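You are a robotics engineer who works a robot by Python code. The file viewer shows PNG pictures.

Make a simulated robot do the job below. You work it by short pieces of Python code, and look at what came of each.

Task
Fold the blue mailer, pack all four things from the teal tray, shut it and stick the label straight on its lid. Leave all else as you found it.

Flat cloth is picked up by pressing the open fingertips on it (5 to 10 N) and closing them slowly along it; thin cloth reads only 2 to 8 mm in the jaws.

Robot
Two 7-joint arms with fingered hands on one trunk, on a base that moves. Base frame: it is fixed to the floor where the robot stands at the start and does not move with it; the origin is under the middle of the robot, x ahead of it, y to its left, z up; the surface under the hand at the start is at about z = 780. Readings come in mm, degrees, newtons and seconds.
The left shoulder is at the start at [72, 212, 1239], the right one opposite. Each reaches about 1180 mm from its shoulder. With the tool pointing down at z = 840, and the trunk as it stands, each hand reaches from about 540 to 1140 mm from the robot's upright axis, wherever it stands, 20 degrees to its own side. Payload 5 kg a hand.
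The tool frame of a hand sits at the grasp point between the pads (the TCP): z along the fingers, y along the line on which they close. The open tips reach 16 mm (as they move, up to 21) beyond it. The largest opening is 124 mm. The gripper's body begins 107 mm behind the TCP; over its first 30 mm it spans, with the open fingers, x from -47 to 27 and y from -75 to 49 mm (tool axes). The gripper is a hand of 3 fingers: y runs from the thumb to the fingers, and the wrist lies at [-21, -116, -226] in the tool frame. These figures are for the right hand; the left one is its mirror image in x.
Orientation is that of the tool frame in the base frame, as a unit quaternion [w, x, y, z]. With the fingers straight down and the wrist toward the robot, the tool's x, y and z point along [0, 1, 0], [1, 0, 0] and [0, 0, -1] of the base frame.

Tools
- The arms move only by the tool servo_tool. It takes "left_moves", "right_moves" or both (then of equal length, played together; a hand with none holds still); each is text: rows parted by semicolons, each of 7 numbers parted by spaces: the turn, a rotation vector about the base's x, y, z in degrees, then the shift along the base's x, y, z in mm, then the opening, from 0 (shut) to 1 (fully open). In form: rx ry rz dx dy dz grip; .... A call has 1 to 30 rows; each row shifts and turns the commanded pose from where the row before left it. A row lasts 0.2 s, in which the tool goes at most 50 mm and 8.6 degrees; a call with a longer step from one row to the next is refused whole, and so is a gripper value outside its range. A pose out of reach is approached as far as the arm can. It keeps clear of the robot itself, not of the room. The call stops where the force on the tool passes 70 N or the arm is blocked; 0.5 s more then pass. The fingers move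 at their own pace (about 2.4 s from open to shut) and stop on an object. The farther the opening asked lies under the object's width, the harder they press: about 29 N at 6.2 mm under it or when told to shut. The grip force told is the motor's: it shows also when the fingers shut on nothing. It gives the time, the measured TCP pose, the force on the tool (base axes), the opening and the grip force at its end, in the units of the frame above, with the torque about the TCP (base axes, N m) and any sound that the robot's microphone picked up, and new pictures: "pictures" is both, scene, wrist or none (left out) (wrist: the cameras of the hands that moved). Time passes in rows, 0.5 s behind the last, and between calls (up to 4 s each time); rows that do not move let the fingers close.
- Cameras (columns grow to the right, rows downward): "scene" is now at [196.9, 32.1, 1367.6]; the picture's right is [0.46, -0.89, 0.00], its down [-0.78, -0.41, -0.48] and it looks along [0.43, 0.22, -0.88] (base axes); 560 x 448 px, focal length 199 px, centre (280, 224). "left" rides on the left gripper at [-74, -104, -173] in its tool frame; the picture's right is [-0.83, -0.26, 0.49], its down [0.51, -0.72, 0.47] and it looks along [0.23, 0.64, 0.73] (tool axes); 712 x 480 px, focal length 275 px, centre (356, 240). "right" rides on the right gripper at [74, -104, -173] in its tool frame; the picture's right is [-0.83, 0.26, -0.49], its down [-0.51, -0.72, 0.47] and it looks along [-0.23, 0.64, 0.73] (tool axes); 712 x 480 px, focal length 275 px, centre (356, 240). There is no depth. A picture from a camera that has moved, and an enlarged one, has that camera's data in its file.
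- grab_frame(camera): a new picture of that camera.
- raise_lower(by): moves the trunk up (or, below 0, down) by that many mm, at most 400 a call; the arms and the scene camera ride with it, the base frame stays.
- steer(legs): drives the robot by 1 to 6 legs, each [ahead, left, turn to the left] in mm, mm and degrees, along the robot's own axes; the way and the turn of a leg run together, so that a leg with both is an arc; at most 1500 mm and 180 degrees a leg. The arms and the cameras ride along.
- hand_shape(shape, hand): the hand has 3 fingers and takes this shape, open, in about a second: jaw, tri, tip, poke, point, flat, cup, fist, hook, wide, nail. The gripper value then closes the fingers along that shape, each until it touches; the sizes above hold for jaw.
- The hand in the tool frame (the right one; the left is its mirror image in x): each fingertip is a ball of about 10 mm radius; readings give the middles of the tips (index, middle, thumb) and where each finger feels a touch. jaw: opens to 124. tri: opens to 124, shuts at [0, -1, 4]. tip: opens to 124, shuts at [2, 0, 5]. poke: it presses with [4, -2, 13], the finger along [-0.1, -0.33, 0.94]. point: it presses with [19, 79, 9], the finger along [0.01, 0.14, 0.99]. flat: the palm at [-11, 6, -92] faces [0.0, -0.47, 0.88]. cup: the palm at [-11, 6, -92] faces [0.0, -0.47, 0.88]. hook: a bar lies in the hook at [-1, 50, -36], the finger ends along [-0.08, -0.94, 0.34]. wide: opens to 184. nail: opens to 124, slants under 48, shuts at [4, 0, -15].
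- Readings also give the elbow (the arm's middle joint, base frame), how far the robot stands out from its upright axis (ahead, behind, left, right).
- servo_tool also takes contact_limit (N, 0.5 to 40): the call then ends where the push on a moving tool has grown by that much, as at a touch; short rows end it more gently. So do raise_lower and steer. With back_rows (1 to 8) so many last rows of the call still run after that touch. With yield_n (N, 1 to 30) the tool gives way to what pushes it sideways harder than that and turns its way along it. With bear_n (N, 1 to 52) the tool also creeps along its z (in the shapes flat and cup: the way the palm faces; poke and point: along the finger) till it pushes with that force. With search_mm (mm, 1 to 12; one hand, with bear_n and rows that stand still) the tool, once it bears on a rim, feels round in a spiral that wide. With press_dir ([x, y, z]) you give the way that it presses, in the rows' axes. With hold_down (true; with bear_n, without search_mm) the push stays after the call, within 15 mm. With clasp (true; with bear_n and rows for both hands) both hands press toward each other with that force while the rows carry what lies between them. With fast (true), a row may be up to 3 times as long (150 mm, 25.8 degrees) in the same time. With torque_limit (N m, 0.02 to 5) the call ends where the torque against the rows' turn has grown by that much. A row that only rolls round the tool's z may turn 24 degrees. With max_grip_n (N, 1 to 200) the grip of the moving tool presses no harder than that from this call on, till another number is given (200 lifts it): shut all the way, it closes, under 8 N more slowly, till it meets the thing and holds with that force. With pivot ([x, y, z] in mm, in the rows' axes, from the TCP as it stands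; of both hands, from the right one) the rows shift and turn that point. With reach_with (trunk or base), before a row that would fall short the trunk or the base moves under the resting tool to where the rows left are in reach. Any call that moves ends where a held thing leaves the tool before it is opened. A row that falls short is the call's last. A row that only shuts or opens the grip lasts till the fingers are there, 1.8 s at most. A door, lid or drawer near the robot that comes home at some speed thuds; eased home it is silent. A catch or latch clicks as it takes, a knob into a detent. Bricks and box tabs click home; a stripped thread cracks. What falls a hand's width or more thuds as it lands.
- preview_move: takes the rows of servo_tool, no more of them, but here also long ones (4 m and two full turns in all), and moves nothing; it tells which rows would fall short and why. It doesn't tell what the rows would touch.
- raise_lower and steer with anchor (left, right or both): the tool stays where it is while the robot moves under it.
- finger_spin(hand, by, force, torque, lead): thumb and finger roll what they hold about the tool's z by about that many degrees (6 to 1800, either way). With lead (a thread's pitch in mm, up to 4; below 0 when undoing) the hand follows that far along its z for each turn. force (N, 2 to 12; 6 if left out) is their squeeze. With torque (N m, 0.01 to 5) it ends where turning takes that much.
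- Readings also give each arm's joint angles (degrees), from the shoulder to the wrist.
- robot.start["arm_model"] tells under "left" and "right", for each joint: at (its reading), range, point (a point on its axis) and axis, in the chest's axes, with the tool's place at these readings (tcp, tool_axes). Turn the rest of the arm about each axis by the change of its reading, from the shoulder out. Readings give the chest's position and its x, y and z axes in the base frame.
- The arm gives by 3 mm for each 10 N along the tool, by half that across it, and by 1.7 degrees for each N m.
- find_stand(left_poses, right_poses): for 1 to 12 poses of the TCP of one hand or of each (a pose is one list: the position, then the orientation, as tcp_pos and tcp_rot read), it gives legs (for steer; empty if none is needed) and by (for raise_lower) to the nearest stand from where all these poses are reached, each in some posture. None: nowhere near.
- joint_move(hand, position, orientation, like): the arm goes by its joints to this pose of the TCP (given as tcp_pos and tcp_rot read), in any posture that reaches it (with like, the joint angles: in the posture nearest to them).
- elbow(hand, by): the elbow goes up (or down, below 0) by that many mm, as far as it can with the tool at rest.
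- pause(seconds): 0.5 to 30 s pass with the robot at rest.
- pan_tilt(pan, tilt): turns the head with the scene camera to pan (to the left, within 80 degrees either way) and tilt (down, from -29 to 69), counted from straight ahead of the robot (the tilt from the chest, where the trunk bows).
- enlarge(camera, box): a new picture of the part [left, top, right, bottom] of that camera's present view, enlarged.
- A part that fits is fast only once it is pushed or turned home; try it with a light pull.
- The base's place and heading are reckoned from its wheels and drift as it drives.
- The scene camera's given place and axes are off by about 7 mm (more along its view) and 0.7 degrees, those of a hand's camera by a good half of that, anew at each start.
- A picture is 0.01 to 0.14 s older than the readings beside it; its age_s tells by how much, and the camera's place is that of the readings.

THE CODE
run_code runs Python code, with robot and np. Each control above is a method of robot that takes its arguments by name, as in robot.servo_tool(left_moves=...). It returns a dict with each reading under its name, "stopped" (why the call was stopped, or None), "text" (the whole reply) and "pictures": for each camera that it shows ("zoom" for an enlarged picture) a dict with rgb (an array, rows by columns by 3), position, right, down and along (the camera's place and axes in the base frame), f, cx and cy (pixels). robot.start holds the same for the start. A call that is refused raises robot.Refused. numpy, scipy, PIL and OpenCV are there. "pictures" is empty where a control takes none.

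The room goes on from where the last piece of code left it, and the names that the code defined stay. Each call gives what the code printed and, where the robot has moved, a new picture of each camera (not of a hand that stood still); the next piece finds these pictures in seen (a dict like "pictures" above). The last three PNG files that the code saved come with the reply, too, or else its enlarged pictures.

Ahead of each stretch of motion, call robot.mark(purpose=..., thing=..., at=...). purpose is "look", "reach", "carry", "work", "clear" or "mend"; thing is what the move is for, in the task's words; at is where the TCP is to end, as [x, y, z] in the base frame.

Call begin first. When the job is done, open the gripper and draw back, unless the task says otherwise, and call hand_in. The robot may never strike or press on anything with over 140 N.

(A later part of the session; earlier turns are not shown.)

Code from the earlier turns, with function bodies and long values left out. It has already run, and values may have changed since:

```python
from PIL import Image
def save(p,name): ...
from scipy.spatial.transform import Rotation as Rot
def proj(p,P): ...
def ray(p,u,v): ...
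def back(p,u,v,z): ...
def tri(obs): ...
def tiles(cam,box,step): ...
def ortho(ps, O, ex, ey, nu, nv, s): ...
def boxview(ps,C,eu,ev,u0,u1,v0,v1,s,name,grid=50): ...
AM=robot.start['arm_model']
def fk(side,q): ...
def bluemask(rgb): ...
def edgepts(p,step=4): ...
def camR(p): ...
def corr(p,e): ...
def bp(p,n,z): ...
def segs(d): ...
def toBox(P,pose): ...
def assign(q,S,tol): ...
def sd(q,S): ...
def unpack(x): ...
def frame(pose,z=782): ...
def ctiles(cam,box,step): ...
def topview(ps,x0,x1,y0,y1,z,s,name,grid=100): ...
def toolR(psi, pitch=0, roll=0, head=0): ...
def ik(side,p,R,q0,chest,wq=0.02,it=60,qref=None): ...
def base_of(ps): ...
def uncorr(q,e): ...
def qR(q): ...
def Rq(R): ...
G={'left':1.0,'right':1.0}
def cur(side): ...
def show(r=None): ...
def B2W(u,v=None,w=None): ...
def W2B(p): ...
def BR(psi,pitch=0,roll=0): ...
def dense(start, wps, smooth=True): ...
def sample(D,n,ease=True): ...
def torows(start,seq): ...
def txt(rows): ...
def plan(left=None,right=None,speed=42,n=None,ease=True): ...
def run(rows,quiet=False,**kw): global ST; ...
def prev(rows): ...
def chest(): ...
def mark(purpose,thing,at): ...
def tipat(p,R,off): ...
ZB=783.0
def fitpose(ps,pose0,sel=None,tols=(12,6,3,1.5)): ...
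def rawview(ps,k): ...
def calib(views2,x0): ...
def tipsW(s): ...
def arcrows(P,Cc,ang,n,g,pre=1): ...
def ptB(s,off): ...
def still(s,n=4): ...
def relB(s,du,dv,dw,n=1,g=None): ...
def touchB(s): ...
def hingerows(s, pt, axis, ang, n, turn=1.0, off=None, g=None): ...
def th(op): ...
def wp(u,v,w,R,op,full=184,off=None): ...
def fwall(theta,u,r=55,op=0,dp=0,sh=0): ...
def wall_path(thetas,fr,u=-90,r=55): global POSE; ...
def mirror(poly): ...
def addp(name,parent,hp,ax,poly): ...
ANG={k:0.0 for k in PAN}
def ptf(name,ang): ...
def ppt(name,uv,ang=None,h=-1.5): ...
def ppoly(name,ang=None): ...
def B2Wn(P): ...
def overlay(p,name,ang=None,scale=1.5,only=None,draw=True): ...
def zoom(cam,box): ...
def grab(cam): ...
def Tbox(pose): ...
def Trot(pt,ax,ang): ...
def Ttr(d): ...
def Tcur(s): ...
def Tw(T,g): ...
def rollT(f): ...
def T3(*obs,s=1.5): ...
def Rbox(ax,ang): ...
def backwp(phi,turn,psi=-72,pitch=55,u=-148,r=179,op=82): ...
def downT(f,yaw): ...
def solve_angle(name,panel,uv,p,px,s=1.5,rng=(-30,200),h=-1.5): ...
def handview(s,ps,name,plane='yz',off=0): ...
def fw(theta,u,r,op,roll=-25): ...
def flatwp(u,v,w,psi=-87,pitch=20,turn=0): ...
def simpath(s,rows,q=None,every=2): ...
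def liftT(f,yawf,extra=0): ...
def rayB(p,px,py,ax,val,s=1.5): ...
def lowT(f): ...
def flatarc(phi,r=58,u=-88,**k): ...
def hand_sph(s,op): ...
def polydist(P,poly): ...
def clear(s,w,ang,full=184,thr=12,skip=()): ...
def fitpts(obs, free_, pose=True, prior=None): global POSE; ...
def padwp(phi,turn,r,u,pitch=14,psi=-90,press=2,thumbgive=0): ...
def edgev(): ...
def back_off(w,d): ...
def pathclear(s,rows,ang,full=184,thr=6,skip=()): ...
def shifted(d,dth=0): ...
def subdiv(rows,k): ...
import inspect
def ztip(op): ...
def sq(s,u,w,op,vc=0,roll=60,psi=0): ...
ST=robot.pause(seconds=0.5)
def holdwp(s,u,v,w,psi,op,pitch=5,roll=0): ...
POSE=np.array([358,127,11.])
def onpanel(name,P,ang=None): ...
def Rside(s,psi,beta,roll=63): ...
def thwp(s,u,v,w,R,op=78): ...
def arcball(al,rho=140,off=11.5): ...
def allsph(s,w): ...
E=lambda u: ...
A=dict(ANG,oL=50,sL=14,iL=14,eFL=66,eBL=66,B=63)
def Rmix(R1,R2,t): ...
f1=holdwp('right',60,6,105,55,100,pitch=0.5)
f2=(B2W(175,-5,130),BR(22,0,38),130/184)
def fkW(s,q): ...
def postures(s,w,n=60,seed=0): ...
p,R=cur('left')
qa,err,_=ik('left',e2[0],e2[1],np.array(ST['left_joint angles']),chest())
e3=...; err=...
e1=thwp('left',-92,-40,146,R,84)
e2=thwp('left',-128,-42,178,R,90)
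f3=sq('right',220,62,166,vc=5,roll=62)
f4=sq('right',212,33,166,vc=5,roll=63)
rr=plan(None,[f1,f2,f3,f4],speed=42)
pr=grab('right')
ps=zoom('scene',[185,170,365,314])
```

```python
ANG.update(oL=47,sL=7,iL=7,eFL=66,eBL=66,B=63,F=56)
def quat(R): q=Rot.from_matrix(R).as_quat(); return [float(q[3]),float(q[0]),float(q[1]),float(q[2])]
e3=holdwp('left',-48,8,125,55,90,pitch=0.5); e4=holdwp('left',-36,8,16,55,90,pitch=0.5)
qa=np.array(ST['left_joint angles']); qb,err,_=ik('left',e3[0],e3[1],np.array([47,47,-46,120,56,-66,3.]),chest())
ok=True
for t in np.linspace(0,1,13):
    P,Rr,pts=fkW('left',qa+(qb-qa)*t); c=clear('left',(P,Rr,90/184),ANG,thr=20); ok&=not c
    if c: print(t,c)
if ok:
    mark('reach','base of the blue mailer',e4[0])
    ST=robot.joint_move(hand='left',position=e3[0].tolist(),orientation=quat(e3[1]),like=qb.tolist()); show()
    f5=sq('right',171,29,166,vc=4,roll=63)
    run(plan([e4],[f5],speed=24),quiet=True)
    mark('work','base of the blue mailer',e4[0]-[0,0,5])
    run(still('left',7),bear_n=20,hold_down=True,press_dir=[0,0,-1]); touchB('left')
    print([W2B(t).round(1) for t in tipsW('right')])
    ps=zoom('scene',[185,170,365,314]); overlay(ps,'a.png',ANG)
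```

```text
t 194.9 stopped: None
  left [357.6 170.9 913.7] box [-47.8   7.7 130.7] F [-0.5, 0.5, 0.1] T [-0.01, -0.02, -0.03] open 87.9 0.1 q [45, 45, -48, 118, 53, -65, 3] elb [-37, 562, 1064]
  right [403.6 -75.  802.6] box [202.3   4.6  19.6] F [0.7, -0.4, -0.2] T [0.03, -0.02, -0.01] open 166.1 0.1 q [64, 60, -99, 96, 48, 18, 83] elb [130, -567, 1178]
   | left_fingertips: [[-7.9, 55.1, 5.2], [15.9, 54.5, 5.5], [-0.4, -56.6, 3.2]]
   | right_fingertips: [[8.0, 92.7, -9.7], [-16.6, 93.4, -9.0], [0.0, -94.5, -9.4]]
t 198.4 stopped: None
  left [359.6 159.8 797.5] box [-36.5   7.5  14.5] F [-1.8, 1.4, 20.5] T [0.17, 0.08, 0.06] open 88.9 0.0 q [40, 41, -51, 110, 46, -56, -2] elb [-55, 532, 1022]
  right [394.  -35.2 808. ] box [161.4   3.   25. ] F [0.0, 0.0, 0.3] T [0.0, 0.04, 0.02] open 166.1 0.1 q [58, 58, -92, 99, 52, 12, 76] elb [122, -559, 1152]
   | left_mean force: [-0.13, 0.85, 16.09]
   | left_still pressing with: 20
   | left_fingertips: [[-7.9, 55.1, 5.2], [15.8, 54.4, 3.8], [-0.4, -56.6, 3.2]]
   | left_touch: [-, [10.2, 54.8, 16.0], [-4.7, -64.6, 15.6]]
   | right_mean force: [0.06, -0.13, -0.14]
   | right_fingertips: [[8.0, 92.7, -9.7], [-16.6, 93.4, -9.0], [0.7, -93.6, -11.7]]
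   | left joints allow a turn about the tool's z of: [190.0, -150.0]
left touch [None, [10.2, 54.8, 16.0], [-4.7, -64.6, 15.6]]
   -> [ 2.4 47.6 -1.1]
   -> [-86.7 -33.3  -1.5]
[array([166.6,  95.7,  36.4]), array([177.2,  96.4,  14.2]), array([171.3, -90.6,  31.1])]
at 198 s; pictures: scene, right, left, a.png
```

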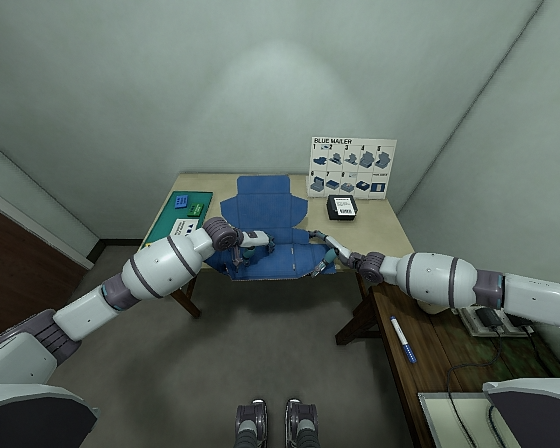

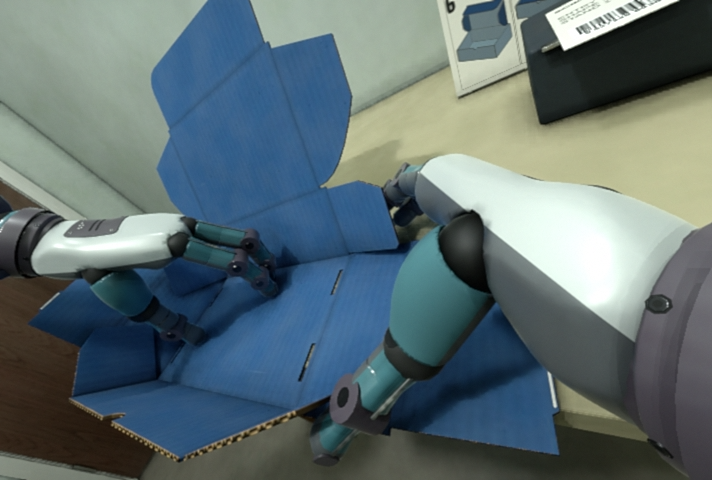

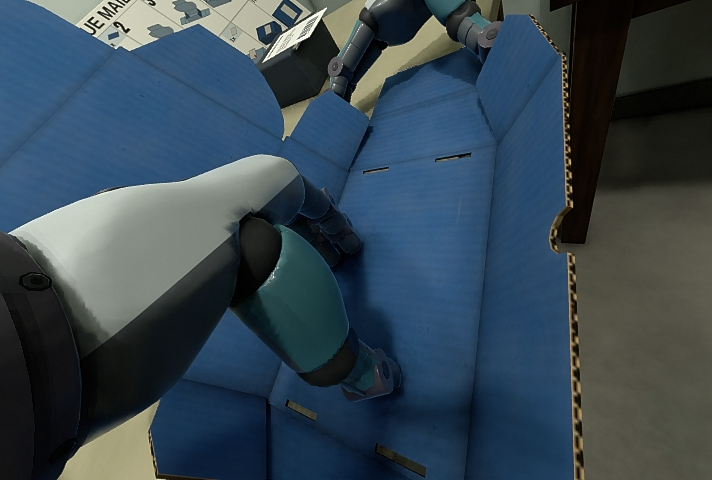

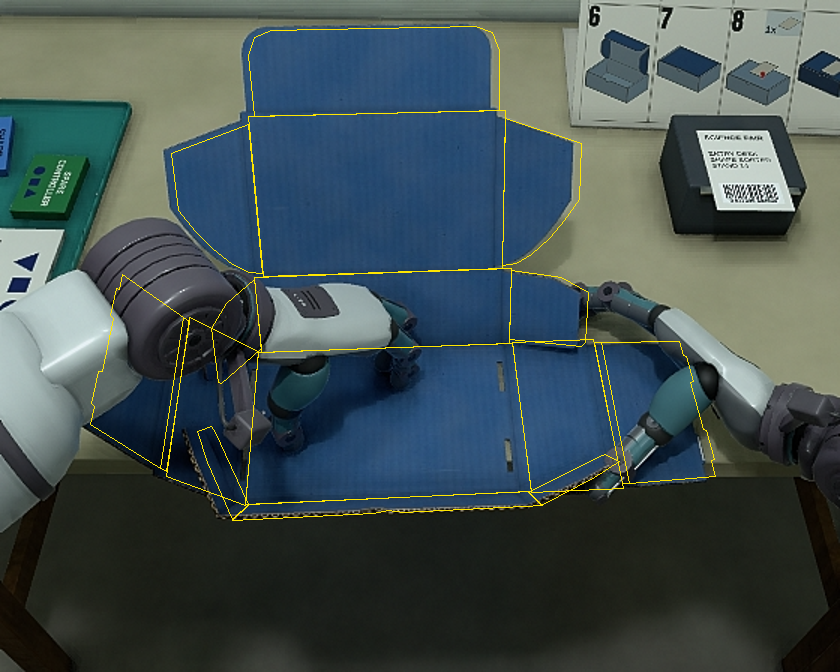

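```python
pl=grab('left'); pr=grab('right')
k=1.5
fitpts([(ps,500,376,'base',(113.7,40)),(ps,508,455,'base',(113.7,-40)),(pl,376*k,170*k,'base',(113.7,40)),(pl,453*k,157*k,'base',(113.7,-40)),(pl,302*k,410*k,'base',(-113.7,40)),(pl,400*k,459*k,'base',(-113.7,-40)),(pr,336*k,282*k,'base',(113.7,40)),(pr,307*k,362*k,'base',(113.7,-40)),(pr,180*k,459*k,'F',(117.3,-153)),(pl,566*k,57*k,'F',(117.3,-153)),(ps,241,116,'lid',(-109.5,303)),(ps,498,111,'lid',(109.5,303))],['F','B'])
print([W2B(t).round(1) for t in tipsW('right')])
t=W2B(sq('right',149,42,86,vc=0,roll=63)[0])-W2B(cur('right')[0]); print(t)
a=np.vstack([relB('right',t[0]*0.35,0,t[2]*0.3,4),relB('right',t[0]*0.65,t[1],t[2]*0.7,8)]); a[:,6]=np.r_[np.linspace(145,86,5),[86]*7]/184
mark('work','right ears of the blue mailer',sq('right',98,42,86)[0])
run({'right':a}); G['right']=86/184; touchB('right'); print([W2B(t).round(1) for t in tipsW('right')])
ps=zoom('scene',[185,170,365,314]); pl=grab('left'); A=dict(ANG,eFR=68,eBR=62,F=60,B=78); overlay(ps,'a.png',A); overlay(pl,'b.png',A)
```

```text
pose [356.4 131.4  10.5] {'F': 56.8, 'B': 62.2} res [2.4 1.4 1.5 1.7 1.2 1.5 2.3 1.5 1.9 3.1 0.4 0.6]
[array([174.4,  99.5,  36.4]), array([185. , 100.3,  14.2]), array([181.9, -86.7,  31.1])]
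[-17.75776899  -6.76431597  18.97810146]
t 201.3 stopped: None
  left [359.1 160.2 797.8] box [-27.8   7.9  14.8] F [-4.2, 3.4, 19.8] T [0.03, -0.05, 0.01] open 88.9 0.0 q [39, 41, -51, 110, 46, -55, -2] elb [-56, 533, 1024]
  right [384.  -18.5 829.6] box [152.4  -0.   46.6] F [-0.2, -2.6, -0.5] T [-0.01, 0.02, 0.0] open 80.0 0.8 q [54, 59, -85, 103, 55, 8, 72] elb [105, -562, 1146]
   | left_still pressing with: 20
   | left_fingertips: [[-7.9, 55.1, 5.2], [15.4, 54.4, 5.9], [0.0, -56.2, 3.9]]
   | left_touch: [-, [9.0, 54.9, 15.9], [-4.5, -62.9, 14.7]]
   | right_fingertips: [[8.3, 49.9, 5.2], [-16.1, 50.8, 5.3], [-1.2, -49.0, 3.6]]
   | right_touch: [[13.3, 53.1, 15.5], -, [4.4, -45.7, 10.7]]
   | right joints allow a turn about the tool's z of: [160.0, -360.0]
right touch [[13.3, 53.1, 15.5], None, [4.4, -45.7, 10.7]]
   -> [131.7  52.8  51.5]
   -> [141.6 -45.9  45.5]
[array([143.2,  49.7,  51.7]), array([154.3,  50.8,  30. ]), array([150.5, -49.1,  43.8])]
at 202 s; pictures: scene, right, a.png, b.png
```

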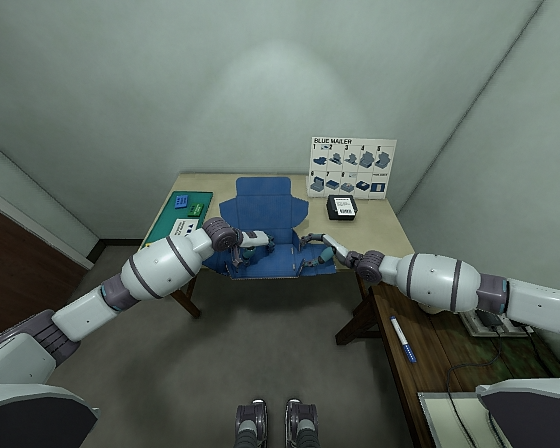

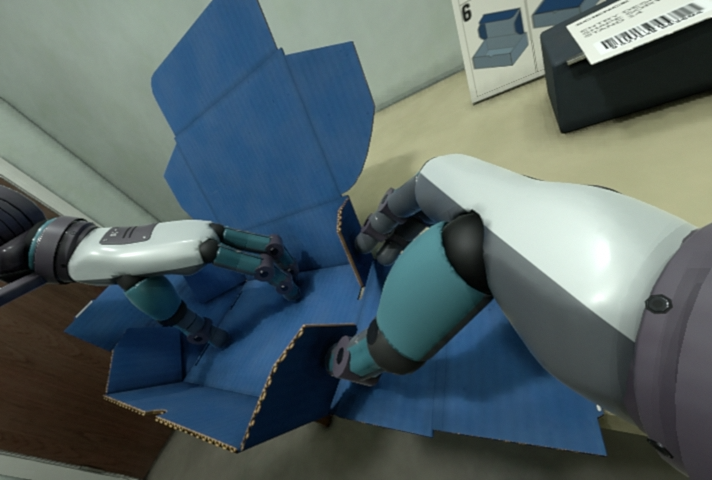

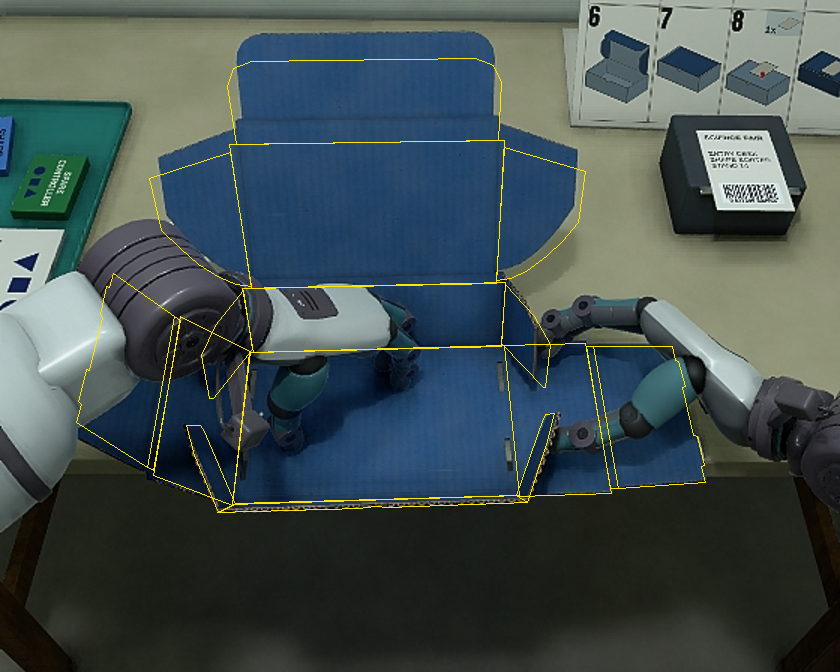

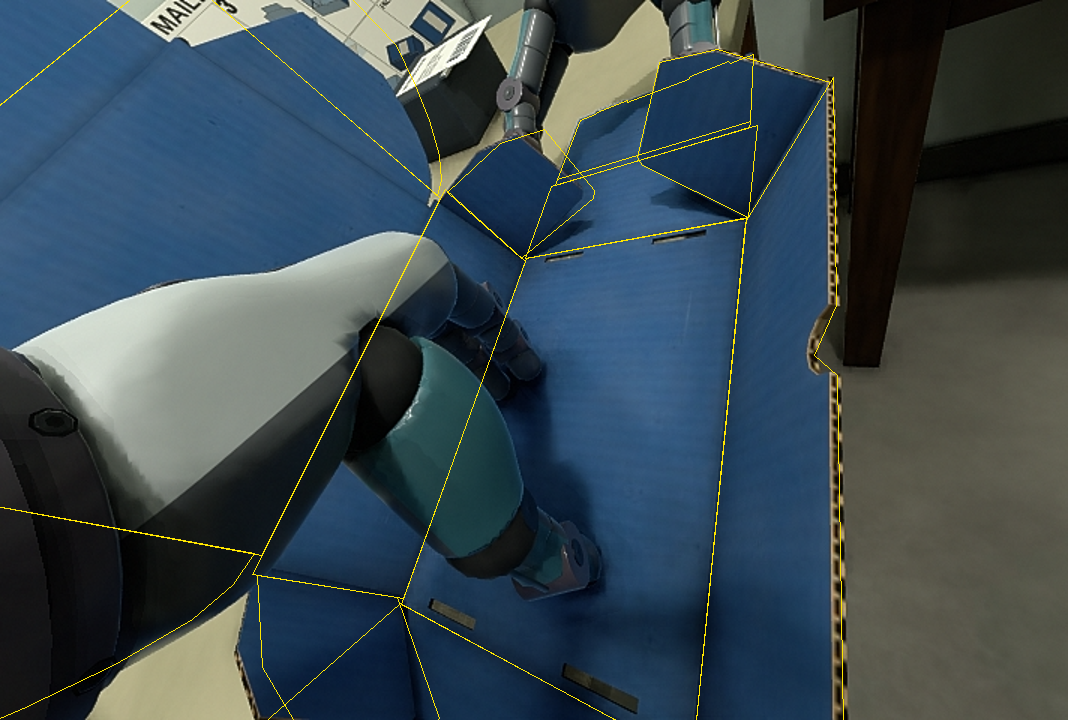

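```python
a=np.vstack([relB('right',-14,-3,1,2),relB('right',-38,-1,0,5)])
run({'right':a},contact_limit=9); touchB('right'); print([W2B(t).round(1) for t in tipsW('right')])
ps=zoom('scene',[185,170,365,314]); overlay(ps,'a.png',ANG,only=['base','iR'])
def gripwp(s,T,I,roll,op):
    # thumb ball at T, index ball toward I (box coords)
    m=1 if s=='right' else -1; y=op/2+10.3; z=ztip(op)
    to=np.array([0,-y-0.7,z-0.7]); io=np.array([m*8.5,y-0.7,z])
    d=np.array(I,float)-T; d/=np.linalg.norm(d); C,eu,ev=frame(POSE,ZB); dW=d[0]*eu+d[1]*ev+[0,0,d[2]]
    R0=BR(0,0,m*roll); a=R0@(io-to); a/=np.linalg.norm(a); ax=np.cross(a,dW)
    R=Rot.from_rotvec(ax/np.linalg.norm(ax)*np.arcsin(np.linalg.norm(ax))).as_matrix()@R0
    return (tipat(B2W(*T),R,to),R,op/184)
A=dict(ANG,F=56,B=63,eFR=64,eBR=64)
W2=gripwp('right',(140,-131,49),(180,68,36),68,184); W3=gripwp('right',(106,-132,49),(152,68,36),68,184)
W4=gripwp('right',(104,-88,52),(140,112,35),68,184); W5=gripwp('right',(104,-88,52),(104,116,35),68,184); W6=gripwp('right',(104,-93.5,52),(103,91.5,35),68,165)
for n,w_,AA in (('W2',W2,A),('W3',W3,A),('W4',W4,dict(A,F=90)),('W5',W5,dict(A,F=90)),('W6',W6,dict(A,F=84,B=84))): 
    print(n,clear('right',w_,AA,thr=6),{k:v for k,v in allsph('right',w_).items() if k in('Itip','Mtip','Mmcp','wrist')})
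```

```text
t 204.1 stopped: None
  left [359.5 159.9 797.8] box [-27.5   8.3  14.8] F [-3.4, 2.1, 18.2] T [0.15, 0.08, 0.04] open 89.7 0.1 q [39, 41, -51, 110, 46, -55, -2] elb [-56, 533, 1024]
  right [369.7  31.4 829.5] box [100.7  -5.   46.5] F [0.4, -2.1, -0.2] T [0.03, 0.01, 0.02] open 85.0 0.9 q [42, 53, -69, 105, 55, -2, 65] elb [79, -540, 1084]
   | left_still pressing with: 20
   | left_fingertips: [[-7.9, 55.1, 5.2], [16.2, 55.2, 5.6], [0.2, -56.5, 3.4]]
   | left_touch: [-, [10.3, 56.0, 15.8], [-5.7, -63.4, 15.0]]
   | right_fingertips: [[7.8, 52.1, 4.7], [-16.3, 52.6, 4.9], [0.8, -54.4, 4.1]]
   | right_touch: [[12.6, 55.9, 16.5], -, [5.8, -59.1, 15.2]]
   | right joints allow a turn about the tool's z of: [150.0, -360.0]
right touch [[12.6, 55.9, 16.5], None, [5.8, -59.1, 15.2]]
   -> [79.4 50.5 50.3]
   -> [ 85.5 -64.4  44.6]
[array([92.2, 46.9, 51.4]), array([103. ,  47.6,  29.8]), array([ 97.6, -59.5,  45.3])]
W2 [(4, 'Mtip', 'oR')] {'Itip': [180.0, 70.0, 36.0], 'Mtip': [189.0, 66.0, 13.0], 'Mmcp': [248.0, -6.0, 46.0], 'wrist': [334.0, -181.0, 109.0]}
W3 [(0, 'Tip', 'F'), (0, 'Tip', 'eFR'), (4, 'Mtip', 'oR')] {'Itip': [152.0, 68.0, 36.0], 'Mtip': [160.0, 63.0, 13.0], 'Mmcp': [218.0, -10.0, 46.0], 'wrist': [298.0, -187.0, 109.0]}
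W4 [(-5, 'Tip', 'F'), (-5, 'Tip', 'eFR'), (0, 'Ttip', 'F')] {'Itip': [140.0, 113.0, 35.0], 'Mtip': [149.0, 109.0, 12.0], 'Mmcp': [210.0, 39.0, 46.0], 'wrist': [299.0, -133.0, 113.0]}
W5 [(-8, 'Tip', 'F'), (-8, 'Tip', 'eFR'), (0, 'Idip', 'B'), (0, 'Idip', 'eBR'), (0, 'Ttip', 'F'), (5, 'Tbase', 'eFR')] {'Itip': [104.0, 117.0, 35.0], 'Mtip': [113.0, 114.0, 12.0], 'Mmcp': [186.0, 56.0, 46.0], 'wrist': [304.0, -98.0, 112.0]}
W6 [(-7, 'Tip', 'F'), (-7, 'Tip', 'eFR'), (-2, 'Idip', 'B'), (-2, 'Idip', 'eBR'), (0, 'Mtip', 'B'), (0, 'Ttip', 'F'), (1, 'Itip', 'B'), (2, 'Mdip', 'B'), (2, 'Mdip', 'eBR'), (2, 'Mtip', 'eBR')] {'Itip': [103.0, 92.0, 35.0], 'Mtip': [112.0, 89.0, 12.0], 'Mmcp': [191.0, 41.0, 48.0], 'wrist': [310.0, -111.0, 116.0]}
at 204 s; pictures: scene, right, a.png
```

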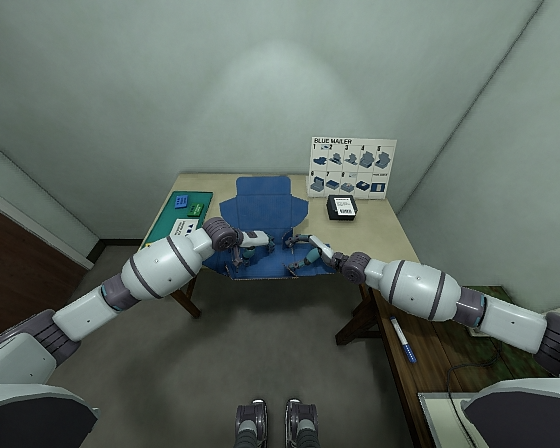

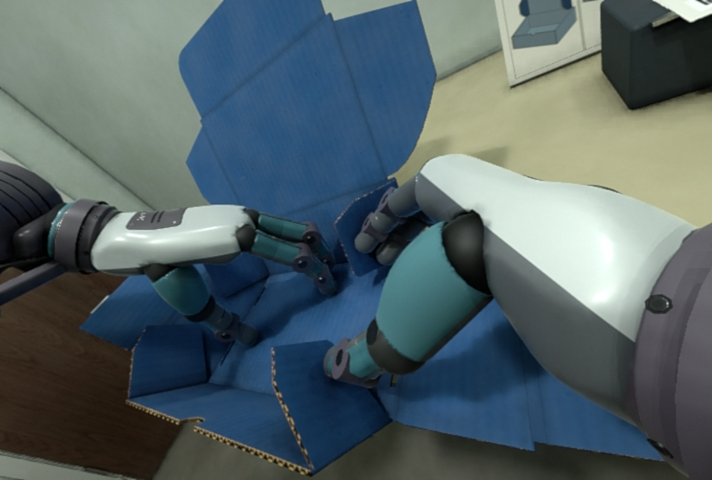

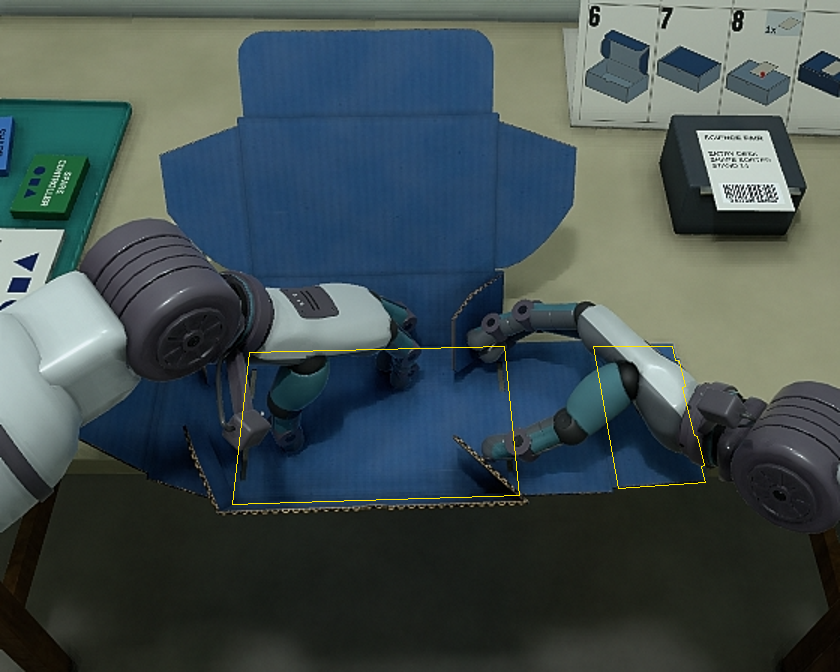

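```python
P1=sq('right',156,46,110,vc=-10,roll=64)
W2=gripwp('right',(140,-133,48),(178,66,38),66,184)
r=plan(None,[P1,W2],speed=17); r['right'][:,6]=1; r['right'][0,6]=100/184; print(len(r['right']))
mark('reach','front and back walls of the blue mailer',W6[0])
run(r)
pl=grab('left'); pr=grab('right'); ps=zoom('scene',[185,170,365,314])
ANG.update(F=56,B=63,eFR=65,eBR=65)
overlay(ps,'a.png',ANG); overlay(pr,'c.png',ANG); overlay(pl,'b.png',ANG); print([W2B(t).round(1) for t in tipsW('right')])
```

```text
17
t 208.0 stopped: None
  left [359.8 159.6 797.6] box [-27.1   8.5  14.6] F [-3.0, 3.2, 20.1] T [0.18, 0.1, -0.02] open 88.9 0.1 q [40, 41, -51, 110, 46, -56, -2] elb [-58, 533, 1023]
  right [353.8 -15.4 814. ] box [143.9 -29.2  31. ] F [-0.5, -0.4, -0.9] T [0.02, 0.01, 0.01] open 183.4 0.1 q [10, 44, -32, 110, 53, -14, 59] elb [-76, -522, 998]
   | left_still pressing with: 20
   | left_fingertips: [[-7.9, 55.1, 5.2], [16.2, 55.2, 5.6], [0.2, -56.5, 3.4]]
   | left_touch: [-, [10.3, 55.0, 15.3], [-5.3, -64.0, 15.0]]
   | right_fingertips: [[8.6, 101.5, -19.3], [-16.5, 102.5, -18.2], [-0.6, -103.0, -19.2]]
   | right joints allow a turn about the tool's z of: [150.0, -360.0]
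[array([179.1,  68.1,  38. ]), array([188. ,  65.1,  14.7]), array([ 139.8, -132.6,   47.1])]
at 208 s; pictures: scene, right, a.png, c.png, b.png
```

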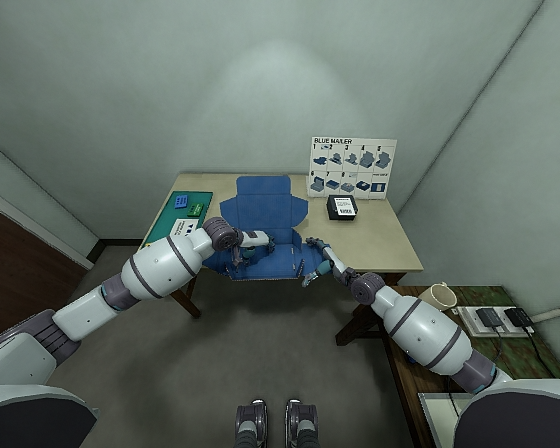

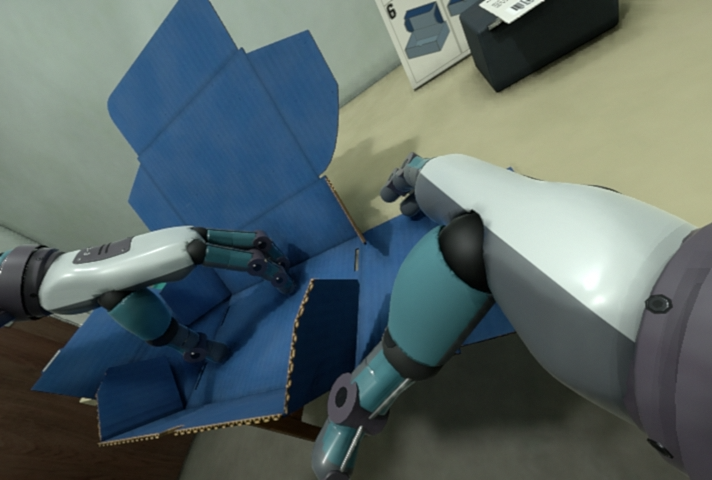

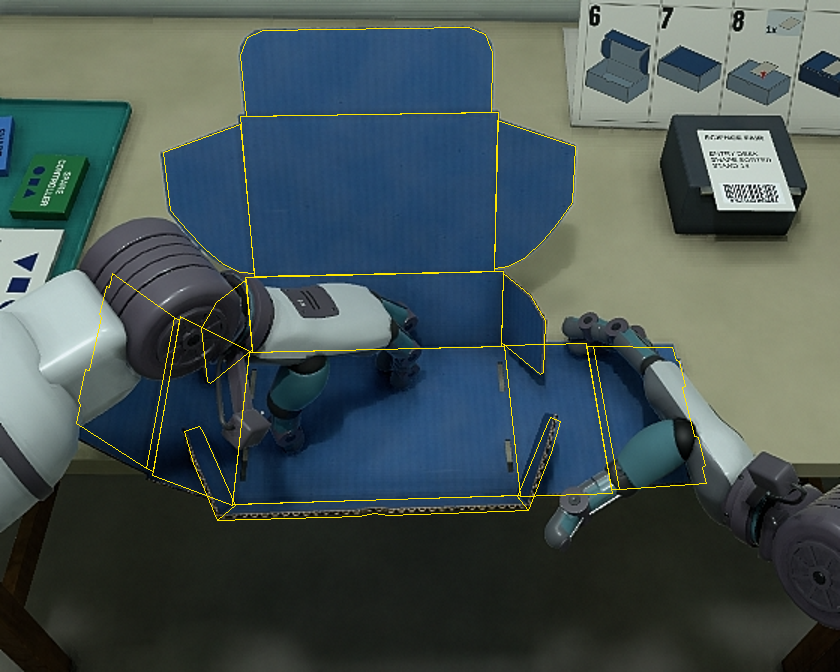

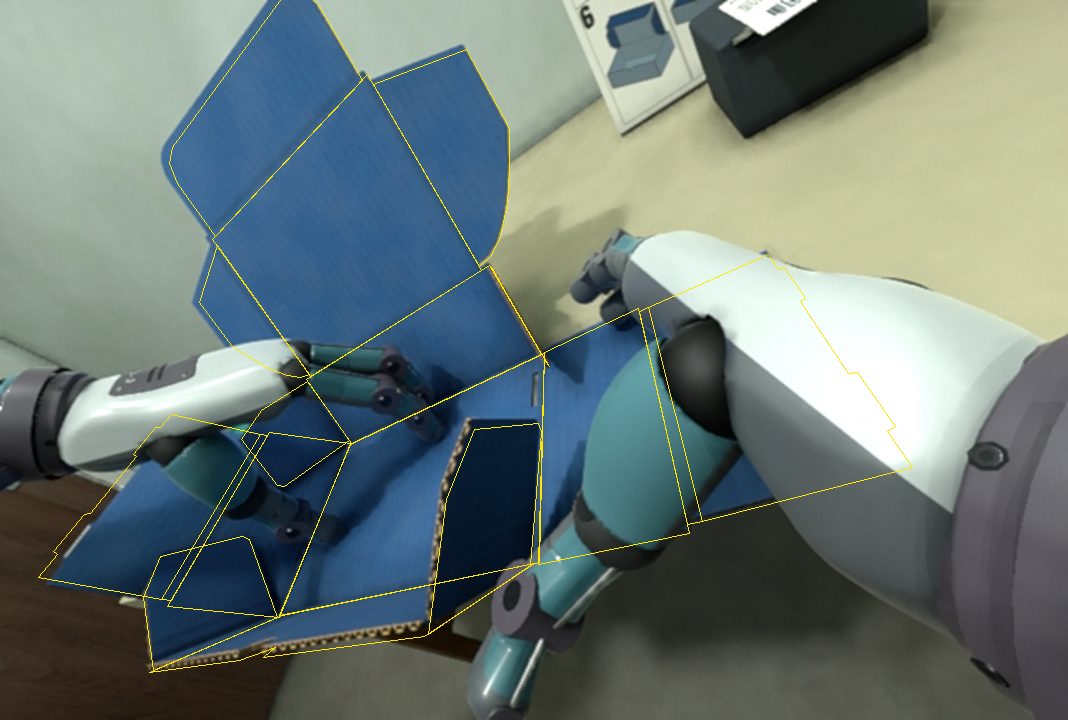

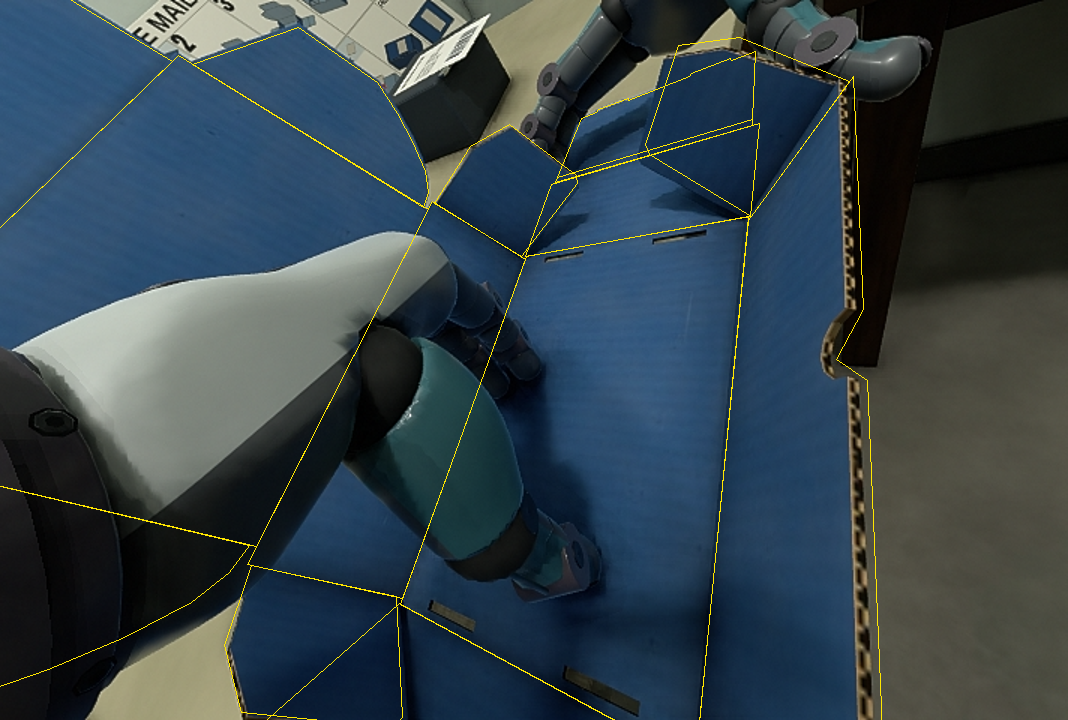

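```python
ANG['F']=58
W3=gripwp('right',(108,-129,44),(153,68,38),66,184); W4=gripwp('right',(107,-91,54),(142,110,37),66,184); W5=gripwp('right',(107,-90,54),(107,115,36),66,184)
W6=gripwp('right',(107,-97,54),(106,92,36),66,168)
for n,w_,AA in (('W3',W3,ANG),('W4',W4,dict(ANG,F=89)),('W5',W5,dict(ANG,F=89)),('W6',W6,dict(ANG,F=84,B=84))): print(n,clear('right',w_,AA,thr=4))
r=plan(None,[W3,W4,W5],speed=14); print(len(r['right']))
mark('work','front and back walls of the blue mailer',W6[0])
run(r,quiet=True); print(ST['stopped'],ST['right_wrist_force'],ST.get('right_touch'))
r=plan(None,[W6],n=5); r['right']=np.vstack([r['right'],[[0,0,0,0,0,0,168/184]]*3])
run(r,max_grip_n=12); touchB('right'); print([W2B(t).round(1) for t in tipsW('right')])
pl=grab('left'); pr=grab('right'); ps=zoom('scene',[185,170,365,314])
A=dict(ANG,F=84,B=84)
overlay(ps,'a.png',A); overlay(pr,'c.png',A); overlay(pl,'b.png',A)
```

```text
W3 [(3, 'Tip', 'F'), (3, 'Tip', 'eFR')]
W4 [(-2, 'Tip', 'F'), (-2, 'Tip', 'eFR'), (2, 'Ttip', 'F')]
W5 [(-5, 'Tip', 'F'), (-5, 'Tip', 'eFR'), (-2, 'Idip', 'B'), (-2, 'Idip', 'eBR'), (1, 'Ttip', 'F')]
W6 [(-3, 'Idip', 'B'), (-3, 'Idip', 'eBR'), (-3, 'Tip', 'F'), (-3, 'Tip', 'eFR'), (0, 'Mtip', 'B'), (0, 'Mtip', 'eBR'), (1, 'Itip', 'B'), (3, 'Ttip', 'F'), (4, 'Mdip', 'B'), (4, 'Mdip', 'eBR')]
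10
None [-2.2, -10.2, -3.9] [[13.4, 92.0, -27.2], None, [2.7, -79.7, -23.4]]
t 212.6 stopped: None
  left [362.2 159.6 797.9] box [-26.7  10.9  14.9] F [-0.2, 3.7, 19.3] T [0.22, 0.09, -0.2] open 88.1 0.0 q [40, 41, -51, 110, 47, -56, -2] elb [-53, 534, 1025]
  right [373.1  35.8 819.7] box [97.  -0.9 36.7] F [0.3, -4.8, -1.0] T [0.12, -0.09, 0.31] open 172.4 6.3 q [31, 49, -54, 104, 78, -13, 44] elb [40, -520, 1036]
   | left_mean force: [0.6, 4.67, 19.61]
   | left_still pressing with: 20
   | left_fingertips: [[-7.9, 55.1, 5.2], [15.8, 56.3, 4.4], [-0.8, -54.5, 3.4]]
   | left_touch: [-, [9.9, 56.2, 15.9], [-6.8, -60.7, 15.2]]
   | right_mean force: [0.16, -5.38, -0.39]
   | right_fingertips: [[8.6, 93.0, -12.9], [-15.8, 94.6, -11.6], [-3.2, -94.9, -13.6]]
   | right_touch: [[10.1, 84.3, -20.0], -, [0.4, -74.8, -18.8]]
   | right joints allow a turn about the tool's z of: [150.0, 0.0]
right touch [[10.1, 84.3, -20.0], None, [0.4, -74.8, -18.8]]
   -> [112.8  84.7  42.4]
   -> [112.6 -74.2  54.9]
[array([107.1,  92.9,  36.9]), array([115.8,  91.1,  14.1]), array([109. , -94.8,  52.3])]
at 213 s; pictures: scene, right, a.png, c.png, b.png
```

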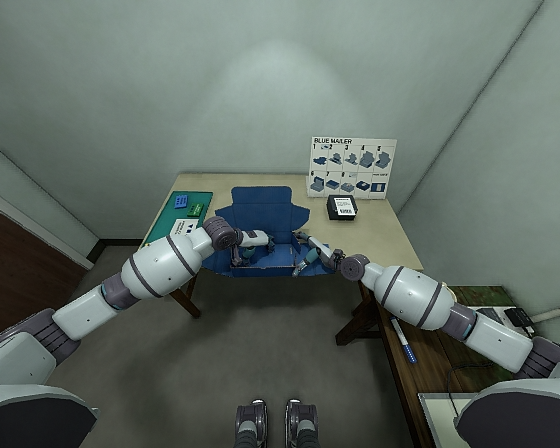

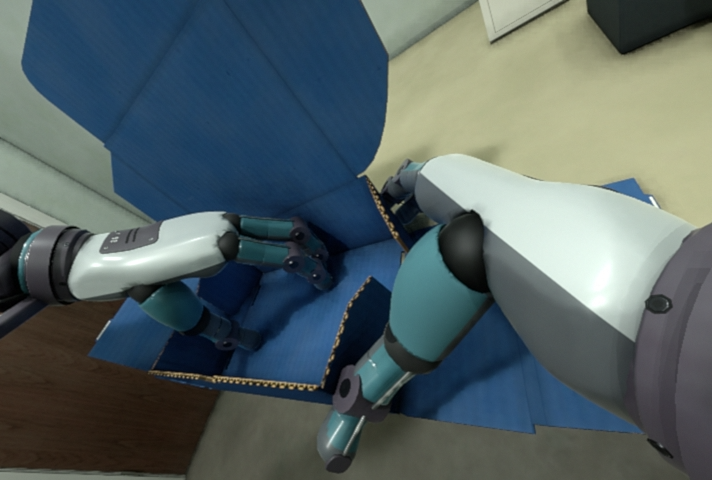

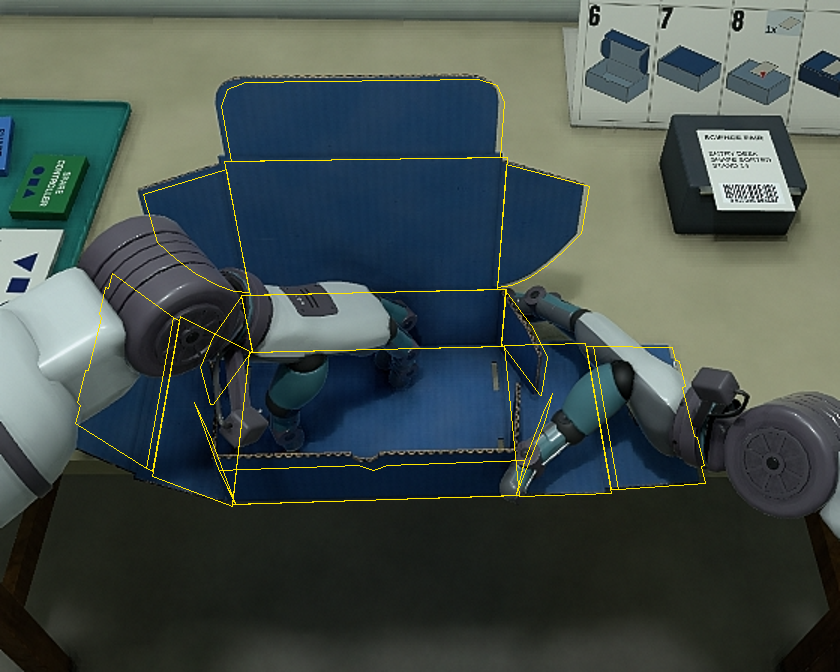

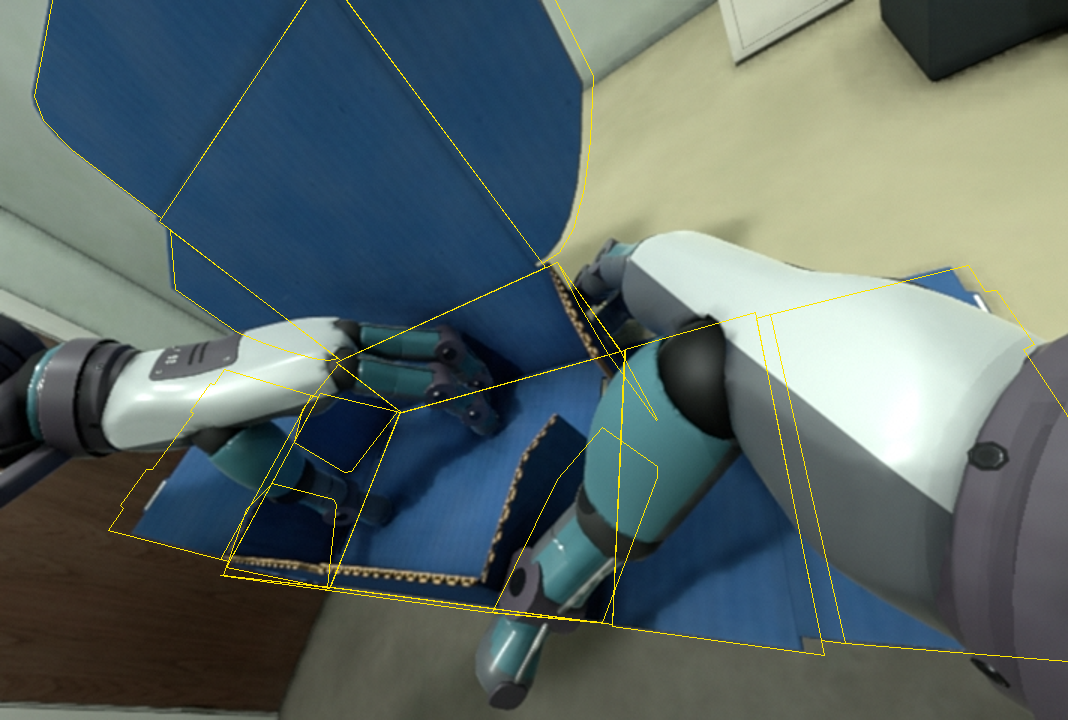

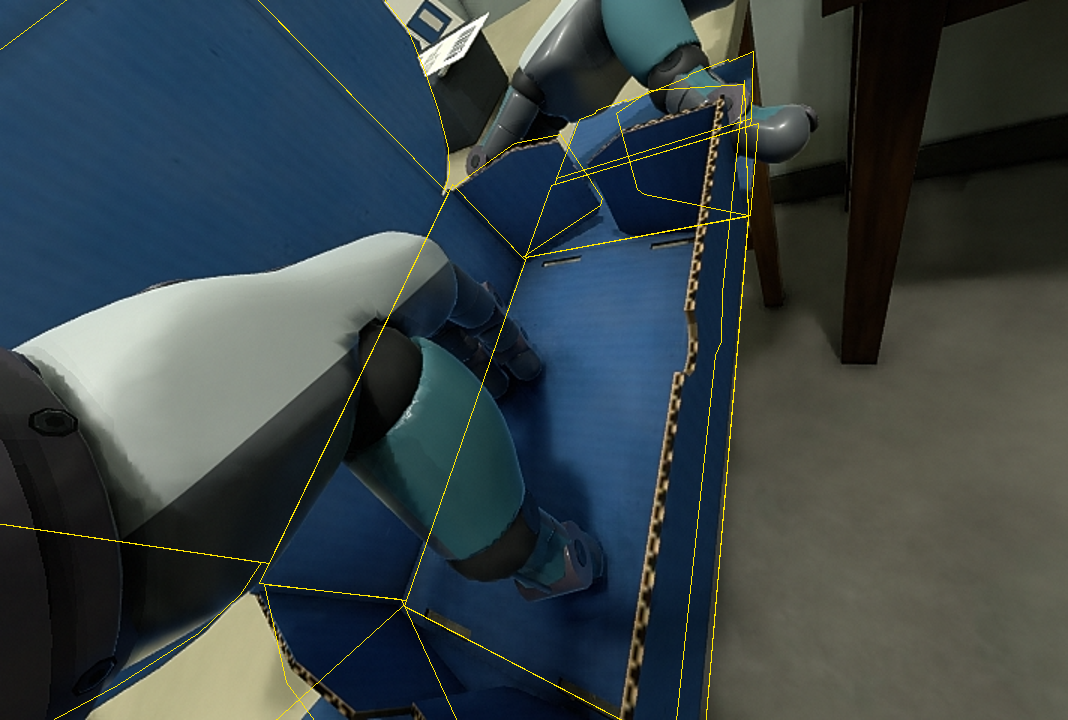

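```python
ANG.update(F=90,B=83,eFR=88,eBR=70)
fitpts([(ps,495,376,'base',(113.7,40)),(pl,562,262,'base',(113.7,40)),(pl,652,247,'base',(113.7,-25)),(pl,428,612,'base',(-113.7,55)),(ps,670,346,'iR',(280.5,70.4)),(pr,952,269,'iR',(280.5,70.4)),(pr,801,649,'oR',(198.5,-77.3)),
(pr,481,581,'F',(117.3,-153.8)),(pr,226,560,'F',(-117.3,-153.8)),(pl,721,100,'F',(117.3,-153.8)),(ps,216,456,'F',(-117.3,-153.8)),(ps,517,453,'F',(117.3,-153.8)),(ps,221,156,'lid',(-109.5,303)),(ps,504,154,'lid',(109.5,303)),(pr,557,416,'eFR',(189,-136)),(pl,590,160,'eFR',(189,-136)),(pl,560,138,'eBR',(189,136)),(pl,445,191,'B',(117.3,154))],['F','B','eFR','eBR'])
touchB('right'); print([W2B(t).round(1) for t in tipsW('right')])
z=zoom('left',[420,20,570,130]); Image.fromarray(z['rgb']).save('a.png')
z=zoom('scene',[280,225,320,285]); Image.fromarray(z['rgb']).save('b.png')
```

```text
pose [358.5 136.7   9.9] {'F': 88.5, 'B': 83.5, 'eFR': 82.7, 'eBR': 63.3} res [1.2 0.3 0.7 0.5 2.  1.5 1.5 0.9 1.9 2.5 2.1 1.2 0.6 1.6 0.6 0.9 3.6 1.8]
right touch [[10.1, 84.3, -20.0], None, [0.4, -74.8, -18.8]]
   -> [116.9  82.8  42.4]
   -> [118.3 -76.1  54.9]
[array([111.1,  90.9,  36.9]), array([119.9,  89.2,  14.1]), array([114.8, -96.7,  52.3])]
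at 213 s; pictures: a.png, b.png
```

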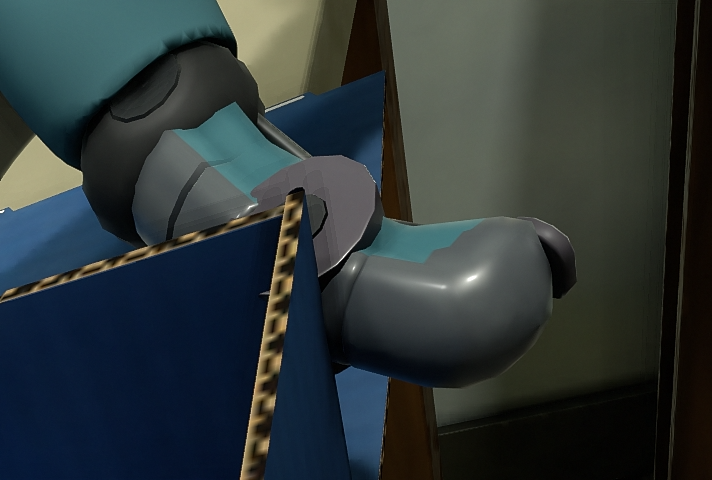

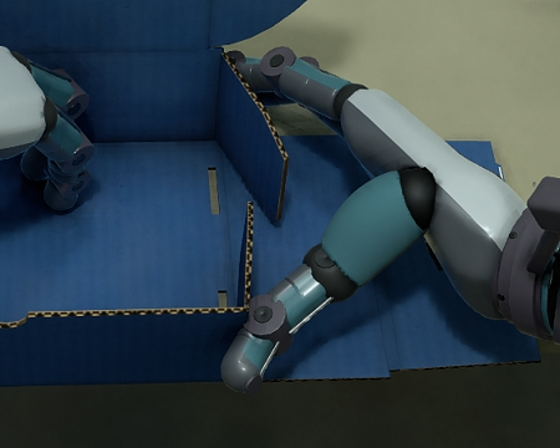

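```python
zl=zoom('left',[420,20,570,130]); zs=zoom('scene',[280,225,320,285]); zr=grab('right')
p,R=cur('right')
for n,a,b,c in (('ball',(480,310),(240,366),(336,447)),('knuckle',(305,215),(263,316),(346,386)),('prox',(145,90),(322,262),(378,338))):
    X,e=tri([(zl,*a),(zs,*b),(zr,*c)]); print(n,W2B(X).round(1),(R.T@(X-p)).round(1),np.round(e,1))
print(ST['right_fingertips'])
z=zoom('right',[280,260,460,480]); Image.fromarray(z['rgb']).save('a.png')
z=zoom('right',[330,130,480,270]); Image.fromarray(z['rgb']).save('b.png')
```

```text
ball [113.6 -98.7  53. ] [ -2.4 -97.  -12.7] [1.2 3.  2.3]
knuckle [125.8 -75.8  66.8] [  8.1 -76.1 -30.5] [1.3 0.1 1.2]
prox [153.5 -54.2  80.6] [ 12.1 -56.3 -62.4] [1.9 2.3 2. ]
[[8.6, 93.0, -12.9], [-15.8, 94.6, -11.6], [-3.2, -94.9, -13.6]]
at 213 s; pictures: a.png, b.png
```

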